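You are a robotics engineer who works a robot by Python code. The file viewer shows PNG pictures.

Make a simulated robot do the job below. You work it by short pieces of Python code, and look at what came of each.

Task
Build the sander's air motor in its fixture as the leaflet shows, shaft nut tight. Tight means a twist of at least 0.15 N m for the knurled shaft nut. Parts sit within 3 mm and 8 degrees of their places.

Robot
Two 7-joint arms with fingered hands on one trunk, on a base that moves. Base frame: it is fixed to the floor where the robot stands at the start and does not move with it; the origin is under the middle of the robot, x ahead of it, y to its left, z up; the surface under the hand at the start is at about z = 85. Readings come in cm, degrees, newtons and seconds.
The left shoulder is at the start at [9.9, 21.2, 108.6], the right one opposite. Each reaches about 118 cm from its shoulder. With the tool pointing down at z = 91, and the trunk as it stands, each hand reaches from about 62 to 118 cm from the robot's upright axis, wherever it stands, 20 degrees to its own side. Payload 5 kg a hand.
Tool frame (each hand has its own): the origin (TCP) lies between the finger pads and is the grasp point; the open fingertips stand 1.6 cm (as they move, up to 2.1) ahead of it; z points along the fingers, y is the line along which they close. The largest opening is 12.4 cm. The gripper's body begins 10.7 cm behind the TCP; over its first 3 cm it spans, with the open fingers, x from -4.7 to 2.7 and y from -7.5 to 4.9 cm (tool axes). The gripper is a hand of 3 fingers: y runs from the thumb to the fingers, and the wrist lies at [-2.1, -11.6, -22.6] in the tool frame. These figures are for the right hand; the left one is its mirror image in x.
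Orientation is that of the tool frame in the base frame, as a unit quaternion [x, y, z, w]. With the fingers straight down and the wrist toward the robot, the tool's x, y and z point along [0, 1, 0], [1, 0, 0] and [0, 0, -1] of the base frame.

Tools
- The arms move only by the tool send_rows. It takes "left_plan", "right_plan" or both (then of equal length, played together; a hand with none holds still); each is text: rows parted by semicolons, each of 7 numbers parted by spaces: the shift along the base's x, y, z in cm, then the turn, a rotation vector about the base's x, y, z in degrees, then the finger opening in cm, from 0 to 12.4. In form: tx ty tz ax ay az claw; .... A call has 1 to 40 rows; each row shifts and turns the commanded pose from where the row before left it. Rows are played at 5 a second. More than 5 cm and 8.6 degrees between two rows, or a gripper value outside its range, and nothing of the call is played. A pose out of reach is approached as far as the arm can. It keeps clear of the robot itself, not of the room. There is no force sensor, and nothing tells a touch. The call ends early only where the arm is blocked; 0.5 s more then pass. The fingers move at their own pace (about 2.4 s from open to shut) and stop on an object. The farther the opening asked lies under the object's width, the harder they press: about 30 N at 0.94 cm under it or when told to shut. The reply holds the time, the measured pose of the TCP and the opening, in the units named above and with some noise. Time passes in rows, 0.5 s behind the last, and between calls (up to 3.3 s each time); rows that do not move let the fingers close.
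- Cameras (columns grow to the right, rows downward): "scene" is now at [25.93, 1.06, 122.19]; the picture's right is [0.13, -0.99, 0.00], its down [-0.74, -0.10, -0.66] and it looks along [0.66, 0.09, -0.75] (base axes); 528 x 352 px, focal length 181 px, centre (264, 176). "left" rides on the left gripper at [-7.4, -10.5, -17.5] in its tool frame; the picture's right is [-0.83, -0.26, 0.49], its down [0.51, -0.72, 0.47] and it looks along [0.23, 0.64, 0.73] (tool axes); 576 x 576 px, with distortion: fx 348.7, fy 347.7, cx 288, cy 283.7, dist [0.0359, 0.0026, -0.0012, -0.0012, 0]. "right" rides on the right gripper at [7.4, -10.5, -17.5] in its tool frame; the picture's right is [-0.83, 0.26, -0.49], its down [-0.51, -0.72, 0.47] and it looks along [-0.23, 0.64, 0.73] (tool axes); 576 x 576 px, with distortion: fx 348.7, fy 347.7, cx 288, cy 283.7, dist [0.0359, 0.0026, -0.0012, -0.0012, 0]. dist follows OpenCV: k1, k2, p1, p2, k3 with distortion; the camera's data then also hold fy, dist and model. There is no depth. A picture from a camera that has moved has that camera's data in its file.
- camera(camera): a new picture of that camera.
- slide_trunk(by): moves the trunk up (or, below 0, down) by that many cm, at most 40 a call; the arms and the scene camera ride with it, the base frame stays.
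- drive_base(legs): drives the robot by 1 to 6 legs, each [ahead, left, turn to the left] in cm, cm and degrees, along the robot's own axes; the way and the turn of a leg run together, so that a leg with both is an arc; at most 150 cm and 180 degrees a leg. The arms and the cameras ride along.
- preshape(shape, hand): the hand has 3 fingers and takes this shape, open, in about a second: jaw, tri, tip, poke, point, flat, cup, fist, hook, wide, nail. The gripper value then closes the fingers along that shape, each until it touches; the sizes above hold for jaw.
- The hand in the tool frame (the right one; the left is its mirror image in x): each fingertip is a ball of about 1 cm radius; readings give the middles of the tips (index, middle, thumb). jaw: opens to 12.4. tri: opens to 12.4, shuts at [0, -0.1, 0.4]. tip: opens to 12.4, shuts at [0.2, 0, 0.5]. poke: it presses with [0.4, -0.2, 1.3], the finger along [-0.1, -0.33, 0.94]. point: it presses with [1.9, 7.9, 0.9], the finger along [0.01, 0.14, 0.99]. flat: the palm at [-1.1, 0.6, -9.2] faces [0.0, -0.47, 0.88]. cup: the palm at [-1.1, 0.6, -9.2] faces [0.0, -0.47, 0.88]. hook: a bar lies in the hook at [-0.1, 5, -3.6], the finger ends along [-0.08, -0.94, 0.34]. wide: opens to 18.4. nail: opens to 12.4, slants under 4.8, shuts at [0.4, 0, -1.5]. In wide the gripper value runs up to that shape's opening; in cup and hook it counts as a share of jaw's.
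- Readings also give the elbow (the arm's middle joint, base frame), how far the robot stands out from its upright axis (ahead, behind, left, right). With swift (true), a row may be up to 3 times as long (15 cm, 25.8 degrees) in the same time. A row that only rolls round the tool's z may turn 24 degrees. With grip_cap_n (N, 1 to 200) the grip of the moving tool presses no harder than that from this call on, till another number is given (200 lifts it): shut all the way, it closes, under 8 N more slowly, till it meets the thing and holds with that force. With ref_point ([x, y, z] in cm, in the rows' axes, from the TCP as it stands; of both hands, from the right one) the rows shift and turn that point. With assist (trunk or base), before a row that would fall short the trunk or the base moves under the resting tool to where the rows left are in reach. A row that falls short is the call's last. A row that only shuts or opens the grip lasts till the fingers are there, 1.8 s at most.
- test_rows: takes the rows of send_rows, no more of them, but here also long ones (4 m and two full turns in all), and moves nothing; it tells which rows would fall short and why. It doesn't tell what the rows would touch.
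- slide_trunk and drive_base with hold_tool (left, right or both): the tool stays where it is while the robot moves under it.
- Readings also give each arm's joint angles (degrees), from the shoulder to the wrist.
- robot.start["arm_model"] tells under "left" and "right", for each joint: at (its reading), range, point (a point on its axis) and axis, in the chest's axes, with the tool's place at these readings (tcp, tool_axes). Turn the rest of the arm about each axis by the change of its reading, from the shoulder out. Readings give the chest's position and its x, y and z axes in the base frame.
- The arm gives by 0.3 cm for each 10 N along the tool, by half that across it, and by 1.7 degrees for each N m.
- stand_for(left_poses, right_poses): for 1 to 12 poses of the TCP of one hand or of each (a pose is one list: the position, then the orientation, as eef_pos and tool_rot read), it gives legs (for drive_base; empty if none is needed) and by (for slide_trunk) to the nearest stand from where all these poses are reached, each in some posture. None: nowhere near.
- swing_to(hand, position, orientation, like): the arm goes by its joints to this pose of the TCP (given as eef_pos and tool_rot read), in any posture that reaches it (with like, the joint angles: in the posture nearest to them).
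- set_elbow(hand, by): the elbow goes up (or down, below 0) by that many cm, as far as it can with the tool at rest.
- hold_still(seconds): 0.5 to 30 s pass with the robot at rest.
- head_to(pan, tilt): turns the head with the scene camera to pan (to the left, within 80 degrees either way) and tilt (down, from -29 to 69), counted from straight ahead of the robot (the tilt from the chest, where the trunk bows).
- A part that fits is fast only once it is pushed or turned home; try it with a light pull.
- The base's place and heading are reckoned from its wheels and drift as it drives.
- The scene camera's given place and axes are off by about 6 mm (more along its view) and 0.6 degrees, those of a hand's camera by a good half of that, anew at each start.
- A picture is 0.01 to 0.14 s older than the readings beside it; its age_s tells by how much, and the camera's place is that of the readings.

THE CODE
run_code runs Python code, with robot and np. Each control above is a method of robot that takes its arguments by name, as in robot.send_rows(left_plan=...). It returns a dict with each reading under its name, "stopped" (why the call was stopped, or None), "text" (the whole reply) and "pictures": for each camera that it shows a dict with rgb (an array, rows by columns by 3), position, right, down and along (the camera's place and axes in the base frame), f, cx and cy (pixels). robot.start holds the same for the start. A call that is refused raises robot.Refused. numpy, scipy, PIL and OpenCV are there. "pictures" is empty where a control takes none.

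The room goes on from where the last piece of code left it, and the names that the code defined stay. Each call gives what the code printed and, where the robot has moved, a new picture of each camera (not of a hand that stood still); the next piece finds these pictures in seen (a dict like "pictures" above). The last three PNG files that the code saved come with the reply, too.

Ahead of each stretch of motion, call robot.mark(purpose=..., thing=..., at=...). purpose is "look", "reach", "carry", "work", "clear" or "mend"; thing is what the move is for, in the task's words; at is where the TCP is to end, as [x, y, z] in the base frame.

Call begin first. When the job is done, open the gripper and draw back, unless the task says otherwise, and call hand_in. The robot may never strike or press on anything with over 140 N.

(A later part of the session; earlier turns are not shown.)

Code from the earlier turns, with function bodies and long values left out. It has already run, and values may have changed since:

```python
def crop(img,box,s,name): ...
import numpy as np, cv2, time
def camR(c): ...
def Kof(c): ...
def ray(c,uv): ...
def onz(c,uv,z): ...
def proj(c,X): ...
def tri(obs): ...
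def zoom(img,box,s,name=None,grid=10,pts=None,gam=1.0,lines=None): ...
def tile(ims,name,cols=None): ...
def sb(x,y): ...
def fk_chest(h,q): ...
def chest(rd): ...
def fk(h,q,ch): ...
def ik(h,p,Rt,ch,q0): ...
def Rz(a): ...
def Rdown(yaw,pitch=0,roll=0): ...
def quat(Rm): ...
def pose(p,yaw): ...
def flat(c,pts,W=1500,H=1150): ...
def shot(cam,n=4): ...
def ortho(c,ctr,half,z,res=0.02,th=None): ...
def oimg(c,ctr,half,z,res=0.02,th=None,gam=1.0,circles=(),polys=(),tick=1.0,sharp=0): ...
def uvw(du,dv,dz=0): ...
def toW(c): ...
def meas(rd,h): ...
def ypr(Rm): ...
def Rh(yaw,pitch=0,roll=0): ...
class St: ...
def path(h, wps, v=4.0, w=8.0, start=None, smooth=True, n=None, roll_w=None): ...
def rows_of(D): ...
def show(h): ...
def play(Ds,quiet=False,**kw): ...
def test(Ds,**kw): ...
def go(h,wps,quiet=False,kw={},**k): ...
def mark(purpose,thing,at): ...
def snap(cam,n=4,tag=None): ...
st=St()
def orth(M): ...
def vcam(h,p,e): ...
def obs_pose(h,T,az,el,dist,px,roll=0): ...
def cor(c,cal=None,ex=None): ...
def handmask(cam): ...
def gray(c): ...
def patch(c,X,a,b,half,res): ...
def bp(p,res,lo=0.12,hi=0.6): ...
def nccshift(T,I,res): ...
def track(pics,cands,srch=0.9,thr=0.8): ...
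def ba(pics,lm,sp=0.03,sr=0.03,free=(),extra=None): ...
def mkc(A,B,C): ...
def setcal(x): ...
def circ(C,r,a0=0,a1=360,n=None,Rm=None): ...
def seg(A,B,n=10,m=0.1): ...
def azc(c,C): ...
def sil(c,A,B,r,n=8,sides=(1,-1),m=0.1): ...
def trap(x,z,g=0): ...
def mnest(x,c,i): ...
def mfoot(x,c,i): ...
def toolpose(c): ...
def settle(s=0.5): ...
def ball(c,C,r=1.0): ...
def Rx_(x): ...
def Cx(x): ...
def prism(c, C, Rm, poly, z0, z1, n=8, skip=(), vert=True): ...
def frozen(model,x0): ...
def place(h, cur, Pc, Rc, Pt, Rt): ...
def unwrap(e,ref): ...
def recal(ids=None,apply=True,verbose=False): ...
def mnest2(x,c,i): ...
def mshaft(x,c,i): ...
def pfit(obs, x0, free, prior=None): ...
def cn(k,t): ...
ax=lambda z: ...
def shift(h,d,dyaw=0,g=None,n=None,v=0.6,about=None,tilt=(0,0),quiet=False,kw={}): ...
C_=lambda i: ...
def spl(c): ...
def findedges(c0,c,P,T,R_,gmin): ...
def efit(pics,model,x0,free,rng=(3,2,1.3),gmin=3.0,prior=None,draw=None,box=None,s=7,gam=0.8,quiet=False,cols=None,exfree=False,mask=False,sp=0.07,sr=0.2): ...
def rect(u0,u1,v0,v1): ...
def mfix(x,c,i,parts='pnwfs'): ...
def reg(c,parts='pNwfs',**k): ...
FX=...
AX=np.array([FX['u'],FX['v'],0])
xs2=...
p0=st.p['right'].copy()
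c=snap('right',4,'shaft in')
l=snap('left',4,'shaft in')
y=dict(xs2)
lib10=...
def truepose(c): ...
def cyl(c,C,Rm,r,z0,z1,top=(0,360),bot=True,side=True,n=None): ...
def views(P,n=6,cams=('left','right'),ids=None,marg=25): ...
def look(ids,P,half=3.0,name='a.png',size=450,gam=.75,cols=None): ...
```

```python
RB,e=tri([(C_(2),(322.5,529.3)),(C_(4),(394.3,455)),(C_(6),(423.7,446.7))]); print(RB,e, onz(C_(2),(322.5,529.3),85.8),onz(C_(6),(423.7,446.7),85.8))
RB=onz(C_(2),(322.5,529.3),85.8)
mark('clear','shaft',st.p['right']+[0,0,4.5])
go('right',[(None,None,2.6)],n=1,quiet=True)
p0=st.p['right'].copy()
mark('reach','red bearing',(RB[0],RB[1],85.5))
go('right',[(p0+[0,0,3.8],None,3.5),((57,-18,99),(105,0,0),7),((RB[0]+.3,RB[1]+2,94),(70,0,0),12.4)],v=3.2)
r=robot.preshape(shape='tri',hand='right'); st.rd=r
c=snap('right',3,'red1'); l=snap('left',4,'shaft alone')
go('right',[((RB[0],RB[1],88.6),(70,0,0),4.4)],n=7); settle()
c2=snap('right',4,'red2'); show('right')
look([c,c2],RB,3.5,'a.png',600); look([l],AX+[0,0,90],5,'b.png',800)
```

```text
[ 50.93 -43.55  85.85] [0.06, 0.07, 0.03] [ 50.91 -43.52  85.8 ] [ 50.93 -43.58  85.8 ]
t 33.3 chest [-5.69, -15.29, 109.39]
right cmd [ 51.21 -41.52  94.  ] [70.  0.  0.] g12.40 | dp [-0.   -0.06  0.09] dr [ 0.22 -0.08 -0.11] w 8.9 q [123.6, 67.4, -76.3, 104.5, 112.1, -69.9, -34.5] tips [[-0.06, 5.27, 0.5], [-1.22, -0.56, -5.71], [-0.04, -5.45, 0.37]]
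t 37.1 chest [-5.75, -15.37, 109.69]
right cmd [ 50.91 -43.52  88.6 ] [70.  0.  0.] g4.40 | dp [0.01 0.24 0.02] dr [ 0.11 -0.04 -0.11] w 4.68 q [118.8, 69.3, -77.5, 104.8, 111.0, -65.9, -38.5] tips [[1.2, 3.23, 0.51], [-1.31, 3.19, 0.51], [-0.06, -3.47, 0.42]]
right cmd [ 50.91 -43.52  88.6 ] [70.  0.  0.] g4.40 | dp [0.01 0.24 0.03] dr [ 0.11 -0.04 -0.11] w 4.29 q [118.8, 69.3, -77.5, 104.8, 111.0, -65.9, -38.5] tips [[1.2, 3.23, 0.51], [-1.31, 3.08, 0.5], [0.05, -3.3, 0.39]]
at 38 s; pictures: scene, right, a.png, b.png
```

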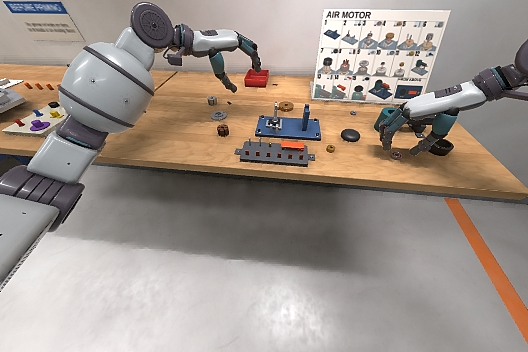

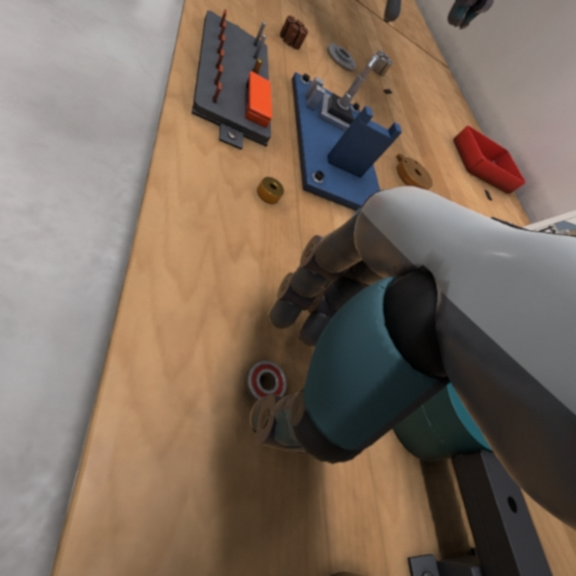

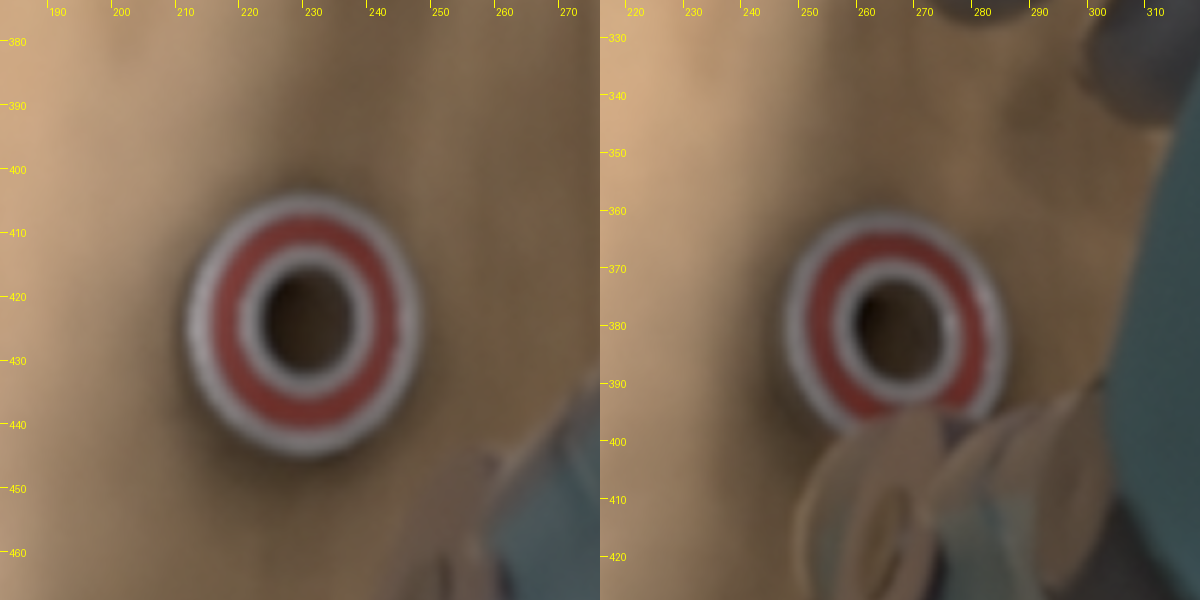

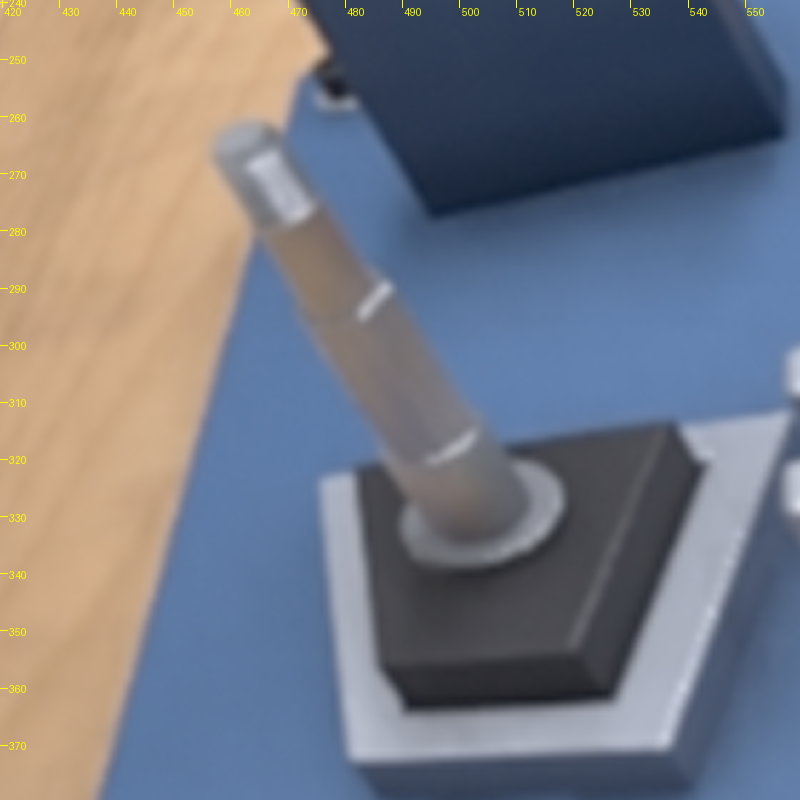

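```python
reg(c);reg(c2);reg(l)
for q in (c,c2): a,b=truepose(q); print(a-q['cp'],ypr(b)-q['ce'])
def mbrg(x,c,i):
    C=Cx(x);Rm=Rx_(x);return [circ(C,x[k],Rm=Rm) for k in ('r','r1','r2','ri')]
x0=dict(u=RB[0],v=RB[1],z=85.8,a=0,r=1.4,r1=1.14,r2=.78,ri=.61)
xb=efit([c,c2,st.pics[2],st.pics[6]],mbrg,x0,['u','v','z','r','r1','r2','ri'],rng=(1.3,1.0))
for q in (c,c2): efit([q],mbrg,xb,['u','v'],rng=(1.3,1.0))
def mrod(x,c,i):
    C=Cx(x);Rm=Rx_(x)
    return sil(c,C+Rm@[0,0,5.6],C+Rm@[0,0,7.7],x['r'],12)+sil(c,C+Rm@[0,0,2.0],C+Rm@[0,0,2.9],x['r2'],5)+[circ(C+Rm@[0,0,x['ht']],x['r'],azc(c,C)+110,azc(c,C)+250,8),circ(C+[0,0,1.94],.9,azc(c,C)-100,azc(c,C)+100)]
xr=efit([l,c,c2],mrod,dict(u=61.06,v=-7.94,z=86.08,a=0,r=.4,r2=.6,ht=7.9),['u','v','r','r2','ht'],rng=(1.5,1.),draw='a.png',s=6)
```

```text
| n [(170, 210)] med 0.23 ex [[-0.02  0.01 -0.02  0.06  0.1  -0.04]]
 | n [(160, 210)] med 0.21 ex [[ 0.    0.07  0.01  0.   -0.03  0.02]]
 | n [(133, 210)] med 0.15 ex [[ 0.01  0.02  0.02  0.07 -0.13 -0.04]]
[ 0.02 -0.07 -0.01] [-0.16 -0.08 -0.14]
[-0.01  0.17 -0.  ] [-0.11 -0.03 -0.17]
u=50.944(0.00) v=-43.486(0.00) z=85.861(0.00) r=1.402(0.00) r1=1.144(0.00) r2=0.823(0.00) ri=0.566(0.01) | n [(131, 204), (124, 204), (204, 204), (188, 204)] med 0.25 
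u=50.954(0.01) v=-43.458(0.01) | n [(148, 204)] med 0.41 
u=50.969(0.01) v=-43.497(0.01) | n [(130, 204)] med 0.38 
u=61.065(0.00) v=-7.961(0.01) r=0.387(0.01) r2=0.580(0.01) ht=7.886(0.02) | n [(64, 68), (57, 68), (59, 68)] med 0.17
at 38 s; pictures: a.png
```

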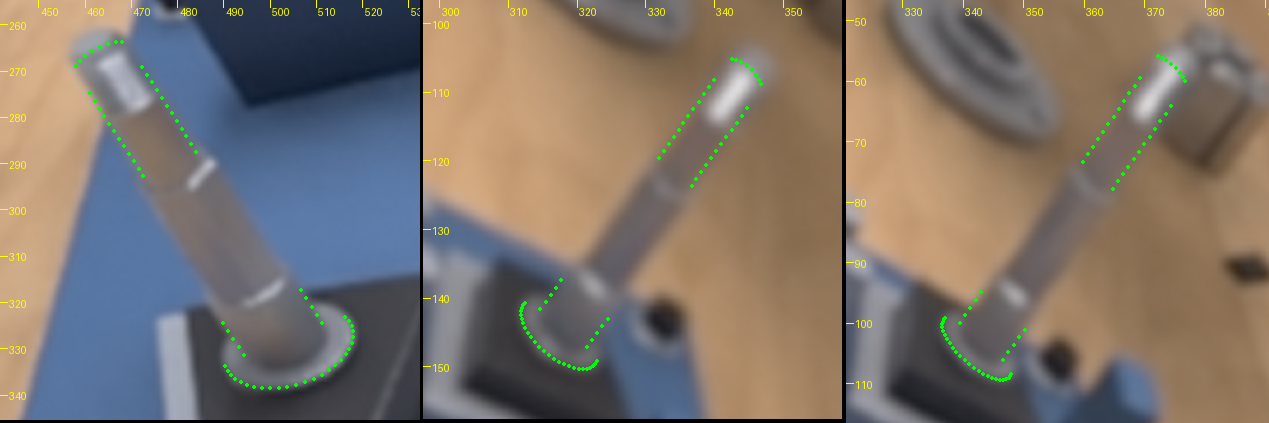

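```python
AX=np.array([61.06,-7.955,0])
go('right',[((50.93,-43.69,86.42),None,3.8)],v=0.8)
go('right',[(None,None,0)],n=1,kw=dict(grip_cap_n=10))
c=snap('right',3,'red gripped')
mark('carry','red bearing',AX+[0,0,89.4])
go('right',[((50.93,-43.4,90),None,0)],v=1.2)
c2=snap('right',4,'red lifted')
tile([zoom(q,(240,305,350,415),6,gam=.7) for q in (c,c2)],'a.png')
```

```text
t 39.1 chest [-5.79, -15.35, 109.7]
right cmd [ 50.93 -43.69  86.42] [70.  0.  0.] g3.80 | dp [0.06 0.14 0.23] dr [ 0.07 -0.15 -0.11] w 3.91 q [116.9, 69.5, -77.7, 104.7, 110.4, -64.4, -39.7] tips [[1.25, 2.82, 0.5], [-1.29, 2.91, 0.32], [0.0, -2.75, 0.25]]
t 39.9 chest [-5.8, -15.39, 109.7]
right cmd [ 50.93 -43.69  86.42] [70.  0.  0.] g0.00 | dp [ 0.17 -0.02  0.3 ] dr [-0.25 -0.03 -0.23] w 2.69 q [117.0, 69.5, -77.7, 104.7, 110.2, -64.7, -39.5] tips [[1.25, 1.97, 0.54], [-1.33, 2.19, 0.44], [-0.01, -2.61, 0.43]]
t 41.7 chest [-5.75, -15.4, 109.39]
right cmd [ 50.93 -43.4   90.  ] [70.  0.  0.] g0.00 | dp [ 0.1   0.06 -0.01] dr [-0.04 -0.11 -0.11] w 0.01 q [121.0, 69.3, -78.1, 104.7, 111.8, -67.0, -38.0] tips [[1.26, 0.54, 0.51], [-1.26, 0.62, 0.51], [0.04, -0.99, 0.36]]
at 42 s; pictures: scene, right, a.png
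```

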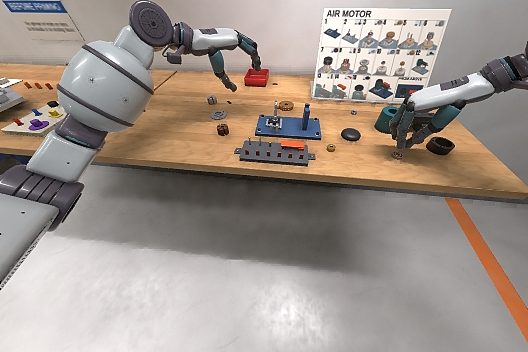

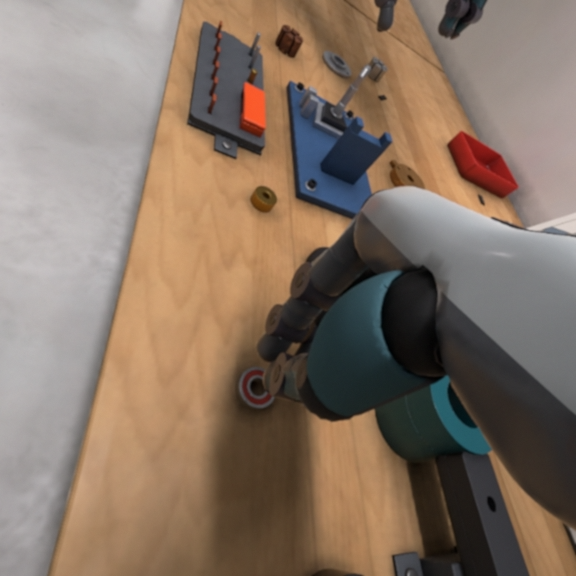

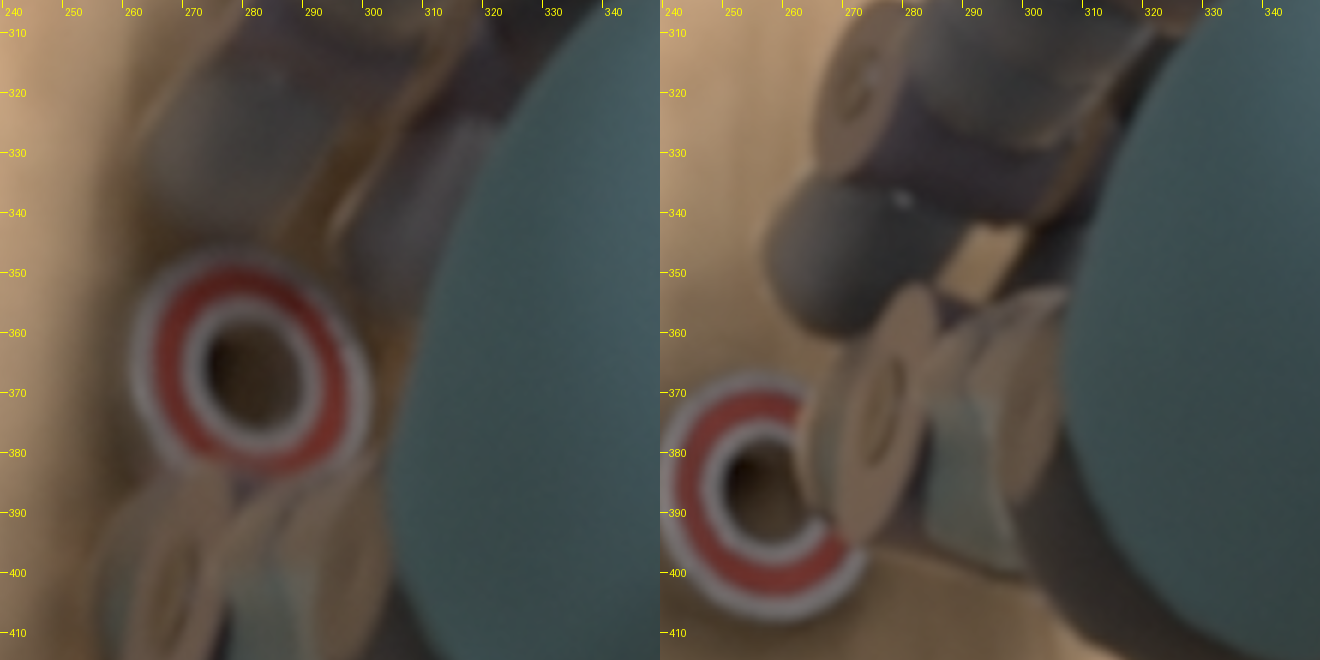

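```python
reg(c);reg(c2)
for q in (c,c2): a,b=truepose(q); print(a-q['cp'],ypr(b)-q['ce'])
x0=dict(xb); P=onz(cor(c2),(257,387),85.86); x0.update(u=P[0],v=P[1]); xb=efit([c2],mbrg,x0,['u','v'],rng=(1.3,1.0))
mark('mend','red bearing',(xb['u'],xb['v'],86))
r=robot.preshape(shape='nail',hand='right'); st.rd=r; show('right')
go('right',[((xb['u']+0.35,xb['v']-.25,88.6),None,3.9)],n=7,kw=dict(grip_cap_n=5)); settle(); show('right')
c=snap('right',4,'nail'); reg(c); tp,tR=truepose(c); print(tp)
T=[tp+tR@t for t in c['tips']]
zoom(c,(220,280,350,450),6,'a.png',lines=[ball(cor(c),t) for t in T],gam=.6)
```

```text
| n [(161, 210)] med 0.25 ex [[-0.02  0.06 -0.03  0.1   0.06  0.08]]
 | n [(162, 210)] med 0.25 ex [[ 0.01  0.1  -0.   -0.02 -0.02 -0.03]]
[ 0.01 -0.03  0.15] [-0.06  0.21 -0.16]
[ 0.06  0.01 -0.14] [-0.08 -0.09 -0.13]
u=50.800(0.00) v=-43.828(0.00) | n [(181, 204)] med 0.2 
right cmd [ 50.93 -43.4   90.  ] [70.  0.  0.] g0.00 | dp [0.1  0.07 0.01] dr [ 0.    0.   -0.11] w 11.3 q [121.0, 69.3, -78.1, 104.6, 111.8, -67.0, -38.0] tips [[0.06, 6.99, 0.29], [-1.4, -0.73, -5.36], [0.01, -6.62, 0.42]]
t 44.6 chest [-5.75, -15.4, 109.4]
right cmd [ 51.15 -44.08  88.6 ] [70.  0.  0.] g3.90 | dp [ 0.11 -0.02 -0.07] dr [ 0.    0.   -0.11] w 4.27 q [119.7, 69.5, -78.1, 104.1, 111.7, -66.3, -39.4] tips [[0.27, 3.21, -1.45], [-1.27, -0.4, -5.59], [0.35, -3.03, -1.59]]
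right cmd [ 51.15 -44.08  88.6 ] [70.  0.  0.] g3.90 | dp [ 0.1  -0.03 -0.07] dr [ 0.    0.   -0.11] w 3.91 q [119.7, 69.5, -78.1, 104.1, 111.7, -66.3, -39.4] tips [[0.41, 2.81, -1.48], [-1.31, -0.42, -5.87], [0.26, -2.87, -1.73]]
 | n [(164, 210)] med 0.23 ex [[-0.04  0.08  0.02 -0.06 -0.01  0.12]]
[ 51.23 -43.95  88.53]
at 45 s; pictures: scene, right, a.png
```

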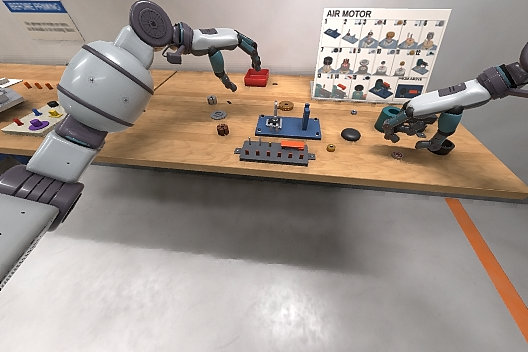

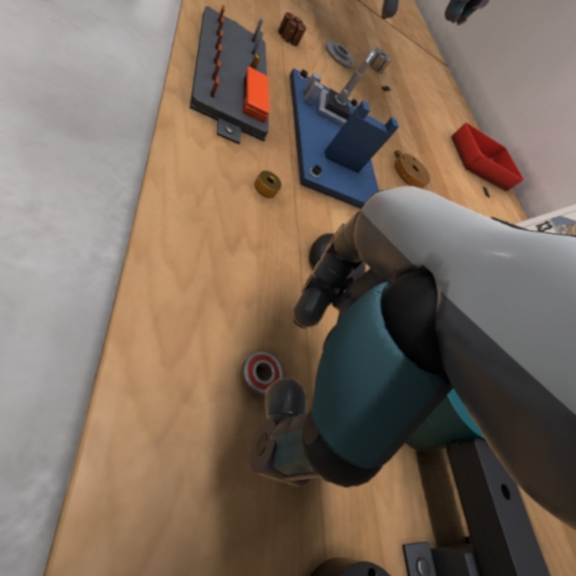

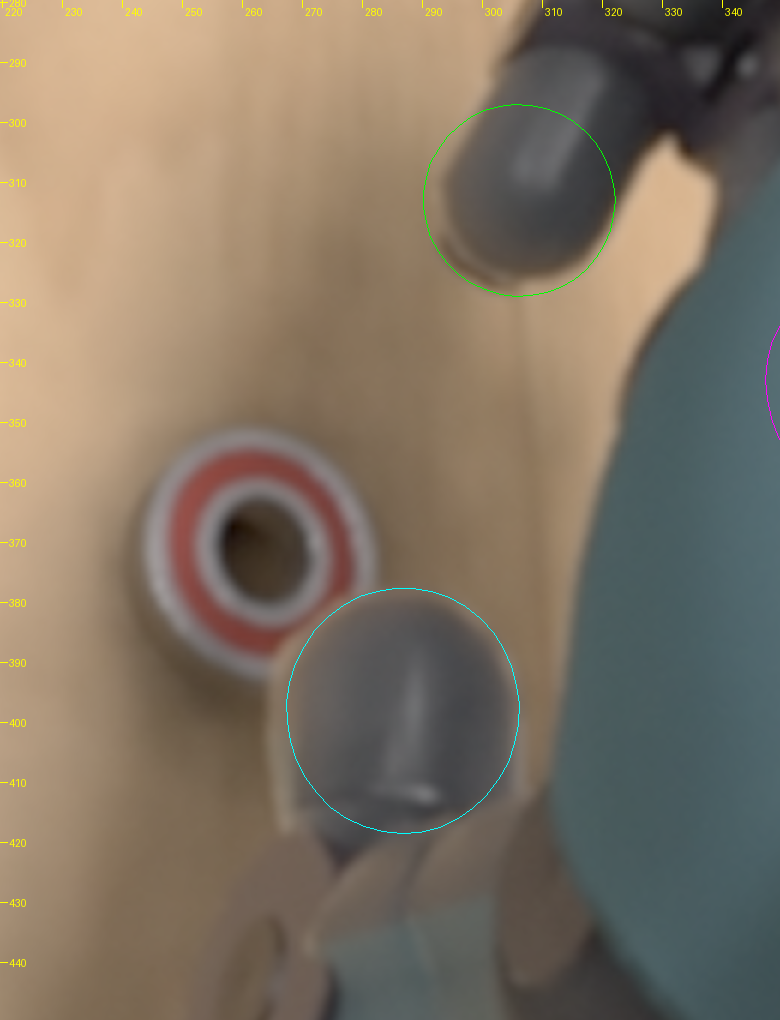

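```python
s=snap('scene',8,'nail')
tile([zoom(s,(378,108,458,168),12,gam=.7),zoom(c,(280,280,335,335),13,gam=.5)],'a.png')
x0=dict(xb); xb=efit([c],mbrg,x0,['u','v'],rng=(1.3,1.0))
print(truepose(c)[1].T@(Cx(xb)-tp))
```

```text
u=50.834(0.00) v=-43.766(0.00) | n [(191, 204)] med 0.18 
[0.44 0.04 2.66]
at 45 s; pictures: a.png
```

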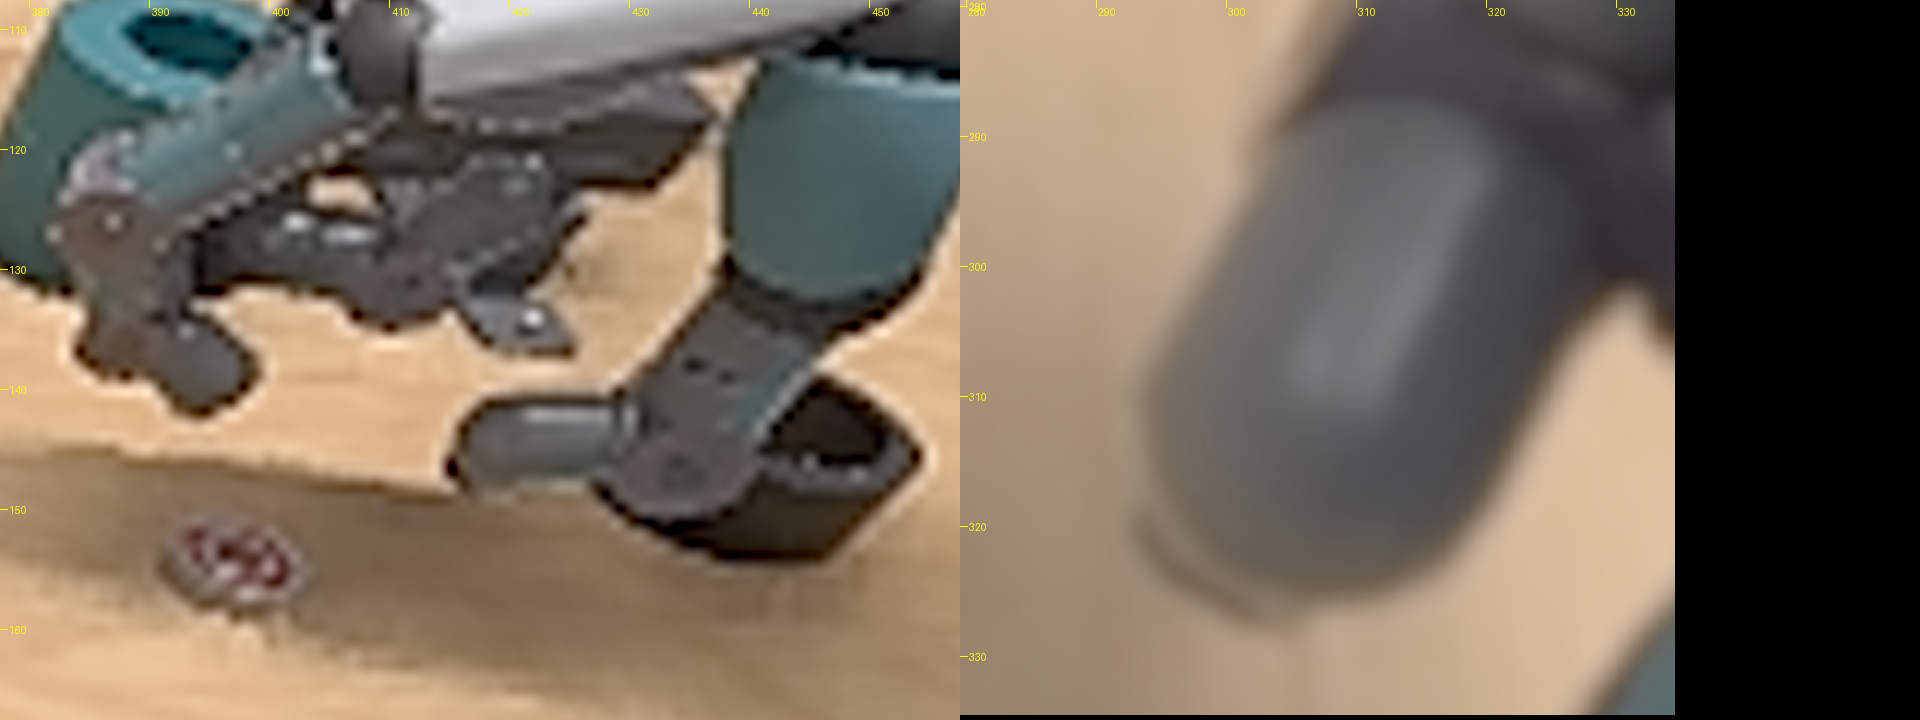

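```python
go('right',[((51.09,-44.03,85.0),None,3.9)],v=0.9)
c=snap('right',3,'nail low'); reg(c,quiet=True); print(truepose(c)[0]-st.p['right'])
go('right',[((51.09,-44.03,84.7),None,3.9)],n=1)
c2=snap('right',3,'nail low2'); reg(c2,quiet=True); print(truepose(c2)[0]-st.p['right'])
s=snap('scene',8,'nail')
tile([zoom(q,(240,290,350,420),5,gam=.6) for q in (c,c2)]+[zoom(s,(378,118,438,178),10,gam=.7)],'a.png')
```

```text
t 46.7 chest [-5.74, -15.41, 109.39]
right cmd [ 51.09 -44.03  85.  ] [70.  0.  0.] g3.90 | dp [ 0.09 -0.03  0.07] dr [ 0.    0.   -0.11] w 3.86 q [116.5, 69.7, -78.5, 104.3, 110.4, -63.5, -40.9] tips [[0.43, 2.93, -1.41], [-1.31, -0.43, -5.7], [0.34, -3.06, -1.71]]
[ 0.05 -0.03 -0.08]
t 47.2 chest [-5.69, -15.29, 109.44]
right cmd [ 51.09 -44.03  84.7 ] [70.  0.  0.] g3.90 | dp [0.07 0.02 0.14] dr [ 0.    0.   -0.11] w 3.86 q [117.2, 69.8, -80.1, 104.2, 110.7, -62.7, -41.3] tips [[0.43, 2.93, -1.41], [-1.31, -0.43, -5.7], [0.34, -3.06, -1.71]]
[ 0.07  0.   -0.09]
at 47 s; pictures: scene, right, a.png
```

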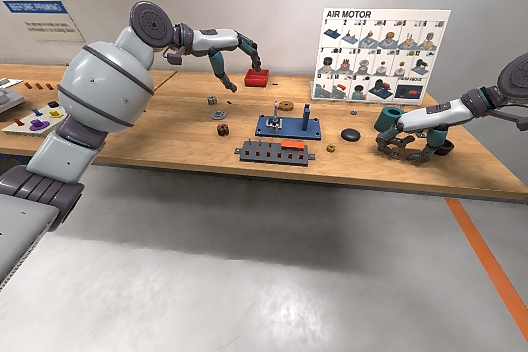

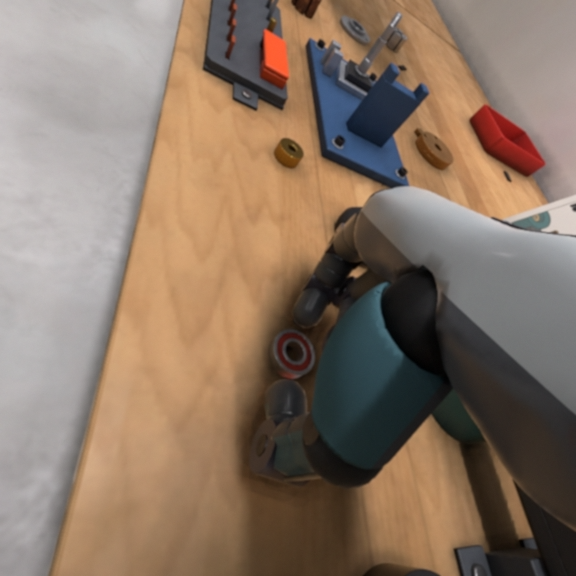

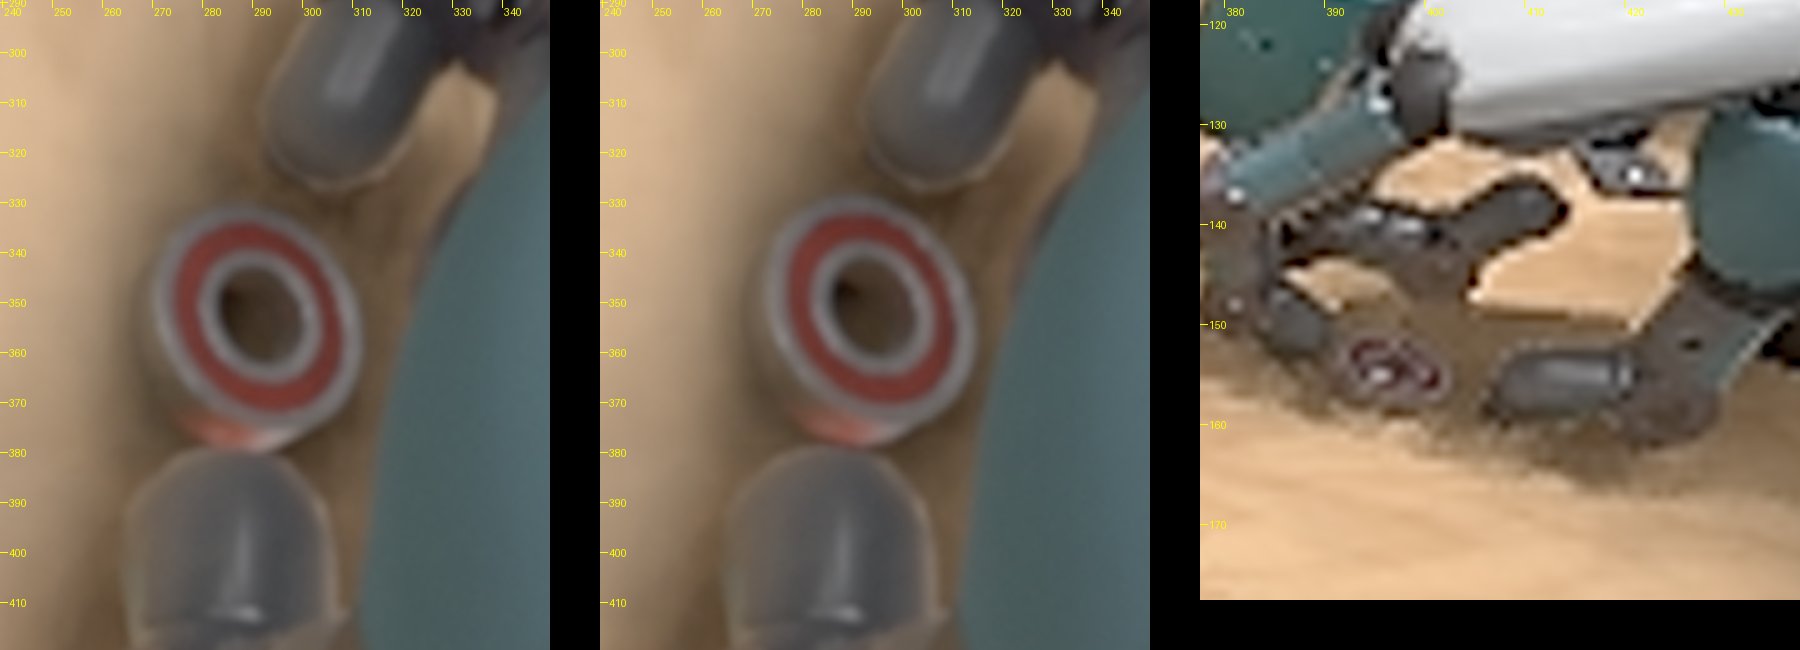

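```python
go('right',[((51.09,-44.03,84.55),None,3.9)],n=1)
go('right',[(None,None,0)],n=1,kw=dict(grip_cap_n=5))
settle(0.6); show('right')
c=snap('right',3,'nail shut'); reg(c,quiet=True); print(truepose(c)[0]-st.p['right'])
zoom(c,(240,290,350,420),5,'a.png',gam=.6)
```

```text
t 47.8 chest [-5.69, -15.28, 109.44]
right cmd [ 51.09 -44.03  84.55] [70.  0.  0.] g3.90 | dp [ 0.12 -0.05  0.06] dr [ 0.    0.   -0.11] w 3.83 q [117.1, 69.8, -80.1, 104.2, 110.6, -62.6, -41.3] tips [[0.43, 2.93, -1.41], [-1.31, -0.43, -5.7], [0.34, -3.06, -1.71]]
t 49.4 chest [-5.71, -15.29, 109.44]
right cmd [ 51.09 -44.03  84.55] [70.  0.  0.] g0.00 | dp [ 0.1  -0.08  0.11] dr [-0.04 -0.11 -0.11] w 2.13 q [117.2, 69.8, -80.1, 104.2, 110.6, -62.7, -41.2] tips [[0.49, 1.93, -1.48], [-1.4, -0.5, -6.44], [0.29, -2.35, -1.71]]
right cmd [ 51.09 -44.03  84.55] [70.  0.  0.] g0.00 | dp [ 0.16 -0.11  0.12] dr [ 0.    0.   -0.11] w 2.14 q [117.2, 69.8, -80.1, 104.2, 110.6, -62.7, -41.2] tips [[0.49, 1.93, -1.48], [-1.32, -0.45, -6.79], [0.29, -2.35, -1.71]]
[0.06 0.01 0.01]
at 50 s; pictures: scene, right, a.png
```

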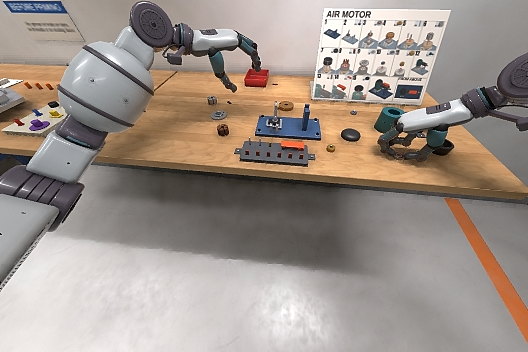

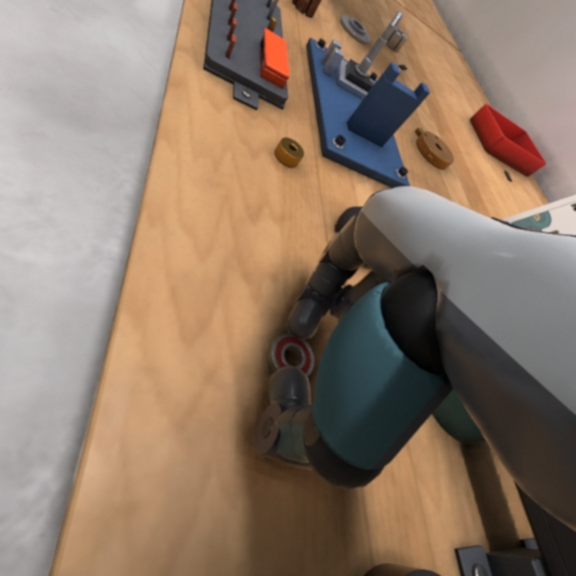

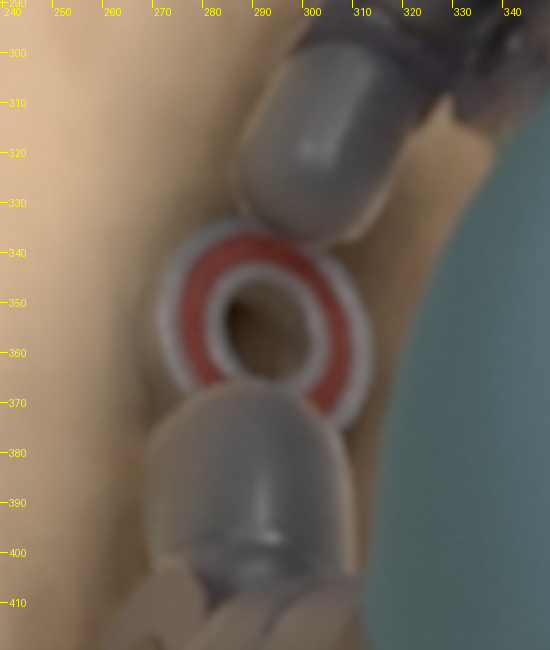

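```python
mark('carry','red bearing',AX+[0,0,88])
go('right',[((51.09,-44.03,87.75),None,0)],v=0.8,smooth=False)
c2=snap('right',4,'red lifted'); reg(c2,quiet=True); print(truepose(c2)[0]-st.p['right'])
s=snap('scene',8,'nail')
tile([zoom(c2,(240,290,350,420),5,gam=.6),zoom(s,(378,110,438,170),10,gam=.7)],'a.png')
```

```text
t 51.5 chest [-5.68, -15.29, 109.44]
right cmd [ 51.09 -44.03  87.75] [70.  0.  0.] g0.00 | dp [-0.03  0.05  0.13] dr [-0.04 -0.11 -0.11] w 2.07 q [118.8, 69.7, -78.1, 104.3, 111.3, -65.5, -39.6] tips [[0.49, 1.93, -1.48], [-1.32, -0.45, -6.79], [0.32, -2.27, -1.57]]
[ 0.01  0.05 -0.01]
at 51 s; pictures: scene, right, a.png
```

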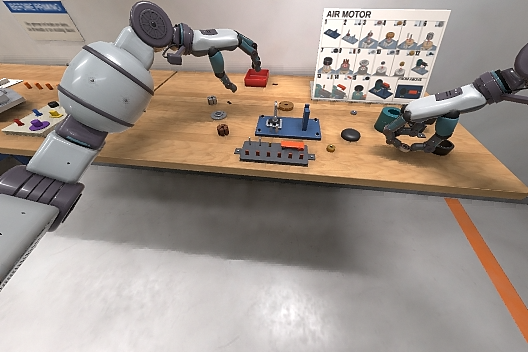

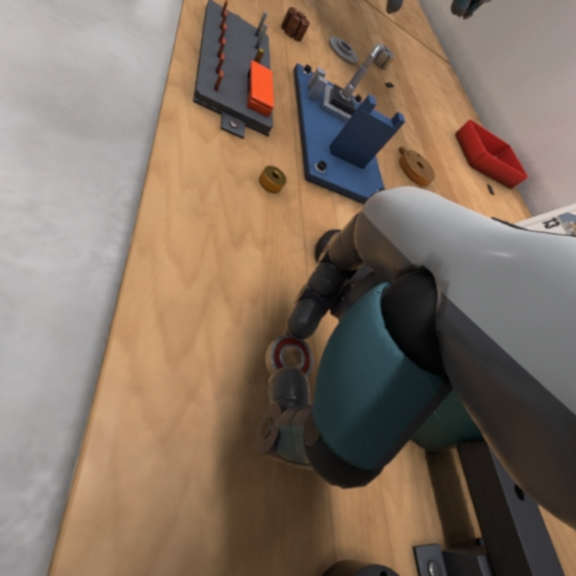

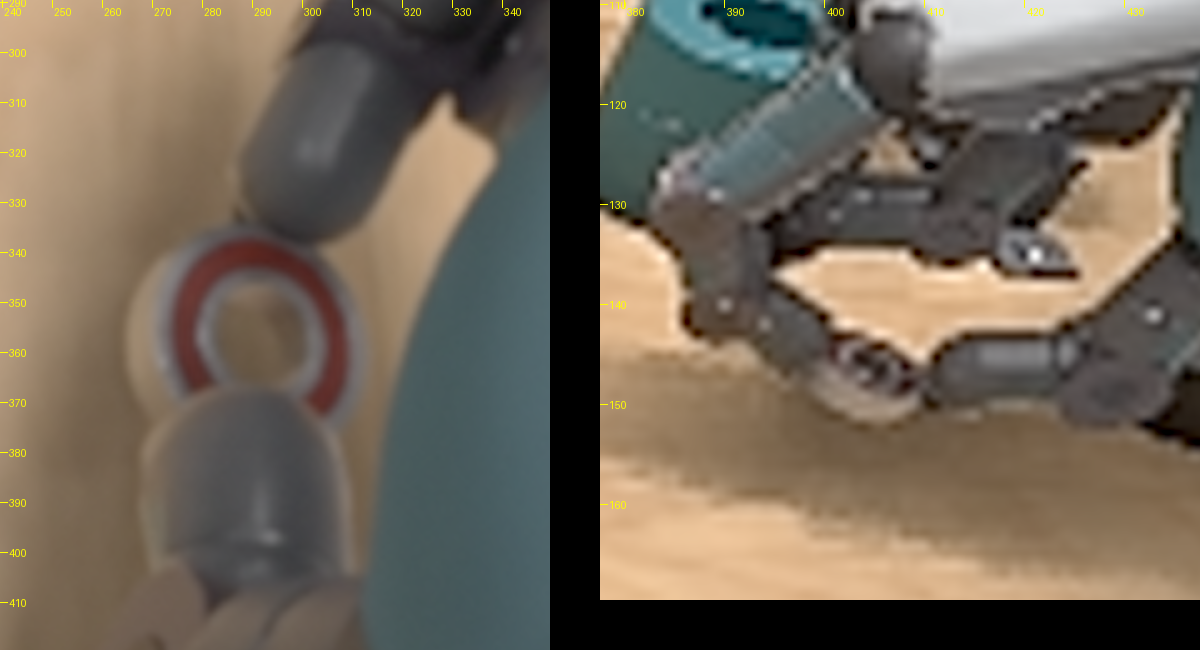

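```python
def mbrg2(x,c,i):
    C=Cx(x);Rm=Rx_(x);return [circ(C,x[k],Rm=Rm) for k in ('r','r1','r2','ri')]
P=onz(cor(c2),(290.5,357.5),89.0)
x0=dict(xb);x0.update(u=P[0],v=P[1],z=89.0,ru=0,rv=0,r=1.4,r1=1.14,r2=.82,ri=.6)
xh=efit([c2],mbrg2,x0,['u','v','z','ru','rv'],rng=(1.5,1.0),prior=dict(z=.05),draw='a.png',s=6)
tp,tR=truepose(c2); off=tR.T@(Cx(xh)-tp); print(off)
e=np.array([60.,0,0]); pc=AX+[0,0,95.7]-Rh(*e)@off-[0.08,0,-.05]
go('right',[((52,-40,94),(68,0,0),0),((57,-22,96.8),(63,0,0),0),(pc+[0,-.5,.6],e,0),(pc,e,0)],v=3.0); settle()
c=snap('right',4,'red over'); l=snap('left',4,'red over'); reg(c);reg(l)
look([c,l],AX+[0,0,94.8],3.5,'b.png',650)
```

```text
u=50.604(0.03) v=-44.143(0.02) z=88.981(0.05) ru=2.639(0.88) rv=-3.425(0.59) | n [(139, 205)] med 0.26 
[ 0.41 -0.33 -1.24]
t 55.1 chest [-5.76, -15.47, 109.55]
right cmd [61.5  -7.88 94.51] [60.  0.  0.] g0.00 | dp [ 0.08  0.14 -0.03] dr [-0.26 -0.01  0.13] w 2.06 q [129.3, 31.2, -83.9, 92.4, 91.9, -60.8, 1.5] tips [[0.49, 1.93, -1.48], [-1.32, -0.45, -6.79], [0.32, -2.27, -1.57]]
 | n [(103, 210)] med 0.2 ex [[ 0.03  0.02  0.05 -0.12 -0.09 -0.14]]
 | n [(123, 210)] med 0.22 ex [[-0.15  0.05 -0.06 -0.04  0.06 -0.14]]
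at 56 s; pictures: scene, right, a.png, b.png
```

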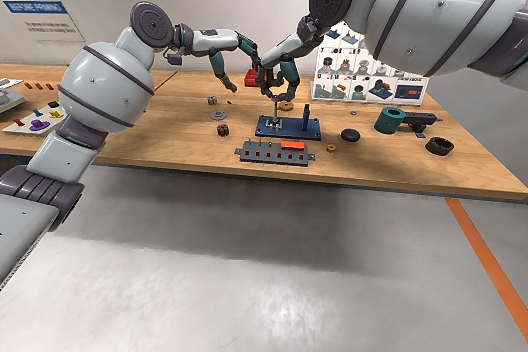

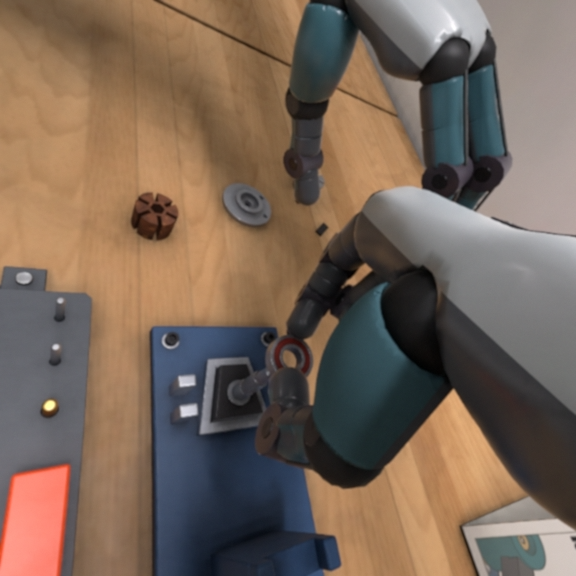

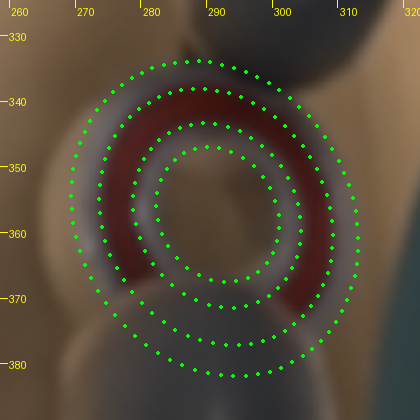

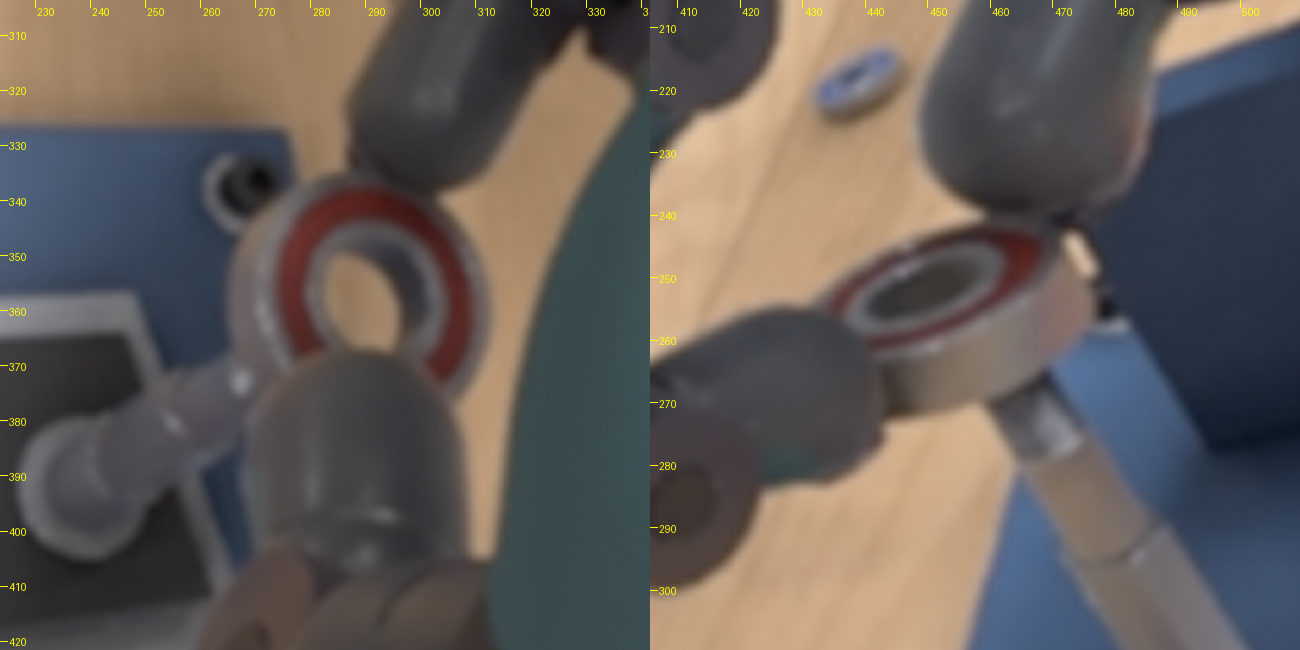

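```python
P,e=tri([(cor(c),(290.7,357.5)),(cor(l),(450,252))]); print(P,e)
def mbrg3(x,c,i):
    C=Cx(x);Rm=Rx_(x);a=azc(c,C)
    if c['cam']=='right': return [circ(C,x[k],a+40,a+300,Rm=Rm) for k in ('r1','r2','ri')]+[circ(C+Rm@[0,0,-x['h']],1.4,a-90,a-10,Rm=Rm)]
    return [circ(C,x[k],Rm=Rm) for k in ('r2','ri')]+[circ(C+Rm@[0,0,-x['h']],1.4,a-20,a+80,Rm=Rm),circ(C,1.4,a+150,a+260,Rm=Rm),circ(C,1.4,a-20,a+80,Rm=Rm)]
x0=dict(xh);x0.update(u=P[0],v=P[1],z=P[2],h=.8)
xh=efit([c,l],mbrg3,x0,['u','v','z','ru','rv','h','ri'],rng=(1.5,1.0),draw='a.png',s=8)
print(Cx(xh)+Rx_(xh)@[0,0,-.4]-AX, truepose(c)[0]-st.p['right'],truepose(l)[0]-st.p['left'])
```

```text
[61.2  -7.83 95.52] [0.04, 0.04]
u=61.247(0.00) v=-7.818(0.00) z=95.562(0.00) ru=3.981(0.36) rv=-3.638(0.40) h=0.763(0.01) ri=0.578(0.01) | n [(97, 112), (129, 134)] med 0.22 
[ 0.21  0.16 95.16] [ 0.12  0.06 -0.  ] [ 0.2   0.02 -0.14]
at 56 s; pictures: a.png
```

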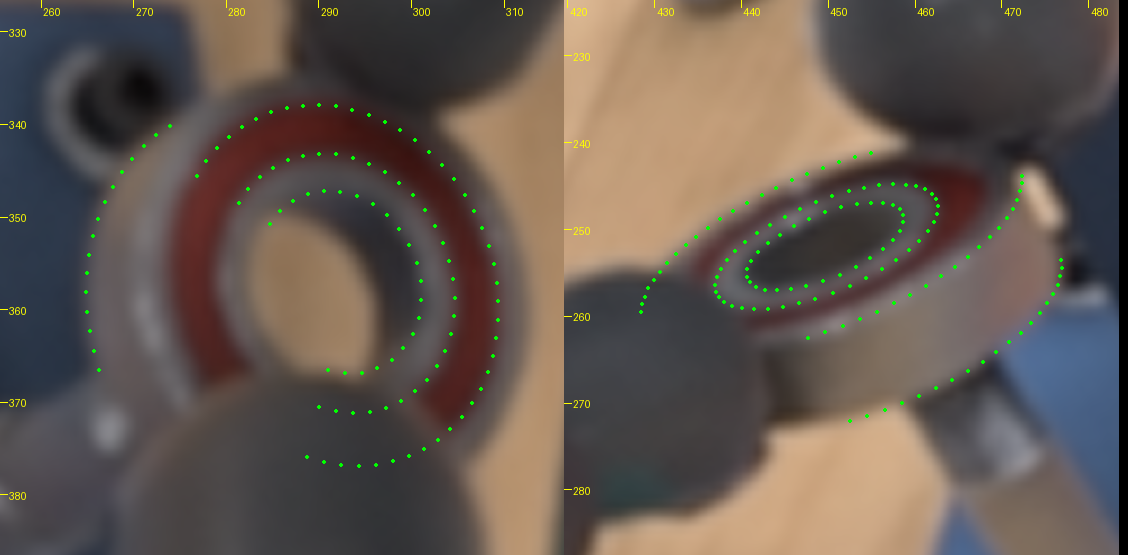

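```python
Cm=Cx(xh)+Rx_(xh)@[0,0,-.4]
pc,e=place('right',truepose(c),Cm,Rx_(xh),AX+[0,0,94.9],np.eye(3)); print(pc,e)
go('right',[(pc,e,0),(pc-[0,0,2.6],e,0)],v=0.5,w=2.5,smooth=False); settle()
c=snap('right',4,'red hex'); l=snap('left',4,'red hex'); reg(c);reg(l)
def mbrg4(x,c,i):
    C=Cx(x);Rm=Rx_(x);a=azc(c,C)
    if c['cam']=='right': return [circ(C,x[k],a+150,a+360,Rm=Rm) for k in ('r1','r2')]+[circ(C+Rm@[0,0,-x['h']],1.4,a-90,a-10,Rm=Rm)]
    return [circ(C,x[k],a-40,a+130,Rm=Rm) for k in ('r2',)]+[circ(C+Rm@[0,0,-x['h']],1.4,a-20,a+80,Rm=Rm),circ(C,1.4,a+215,a+260,Rm=Rm),circ(C,1.4,a-20,a+80,Rm=Rm)]
x0=dict(xh);x0.update(u=AX[0],v=AX[1],z=92.7,ru=0,rv=0)
xh=efit([c,l],mbrg4,x0,['u','v','z','ru','rv'],rng=(2,1.5,1.0),draw='a.png',s=8)
print(Cx(xh)+Rx_(xh)@[0,0,-.4]-AX, truepose(c)[0]-st.p['right'],truepose(l)[0]-st.p['left'])
```

```text
[61.24 -8.09 94.23] [60.05  5.27  1.16]
t 57.7 chest [-5.78, -15.47, 109.55]
right cmd [61.24 -8.09 91.63] [60.05  5.27  1.16] g0.00 | dp [0.31 0.17 0.08] dr [-0.17  0.21  0.23] w 2.06 q [128.5, 29.2, -85.1, 89.7, 92.8, -64.5, 0.7] tips [[0.49, 1.93, -1.48], [-1.32, -0.45, -6.79], [0.32, -2.27, -1.57]]
 | n [(92, 210)] med 0.18 ex [[ 0.06 -0.01  0.02 -0.1  -0.21 -0.14]]
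 | n [(116, 210)] med 0.19 ex [[-0.11  0.04 -0.05  0.01  0.11 -0.17]]
u=61.133(0.01) v=-8.017(0.01) z=92.685(0.01) ru=-1.095(0.63) rv=-0.140(0.44) | n [(60, 75), (66, 69)] med 0.21 
[ 0.07 -0.07 92.29] [ 0.21  0.   -0.05] [ 0.22  0.01 -0.14]
at 58 s; pictures: scene, right, a.png
```

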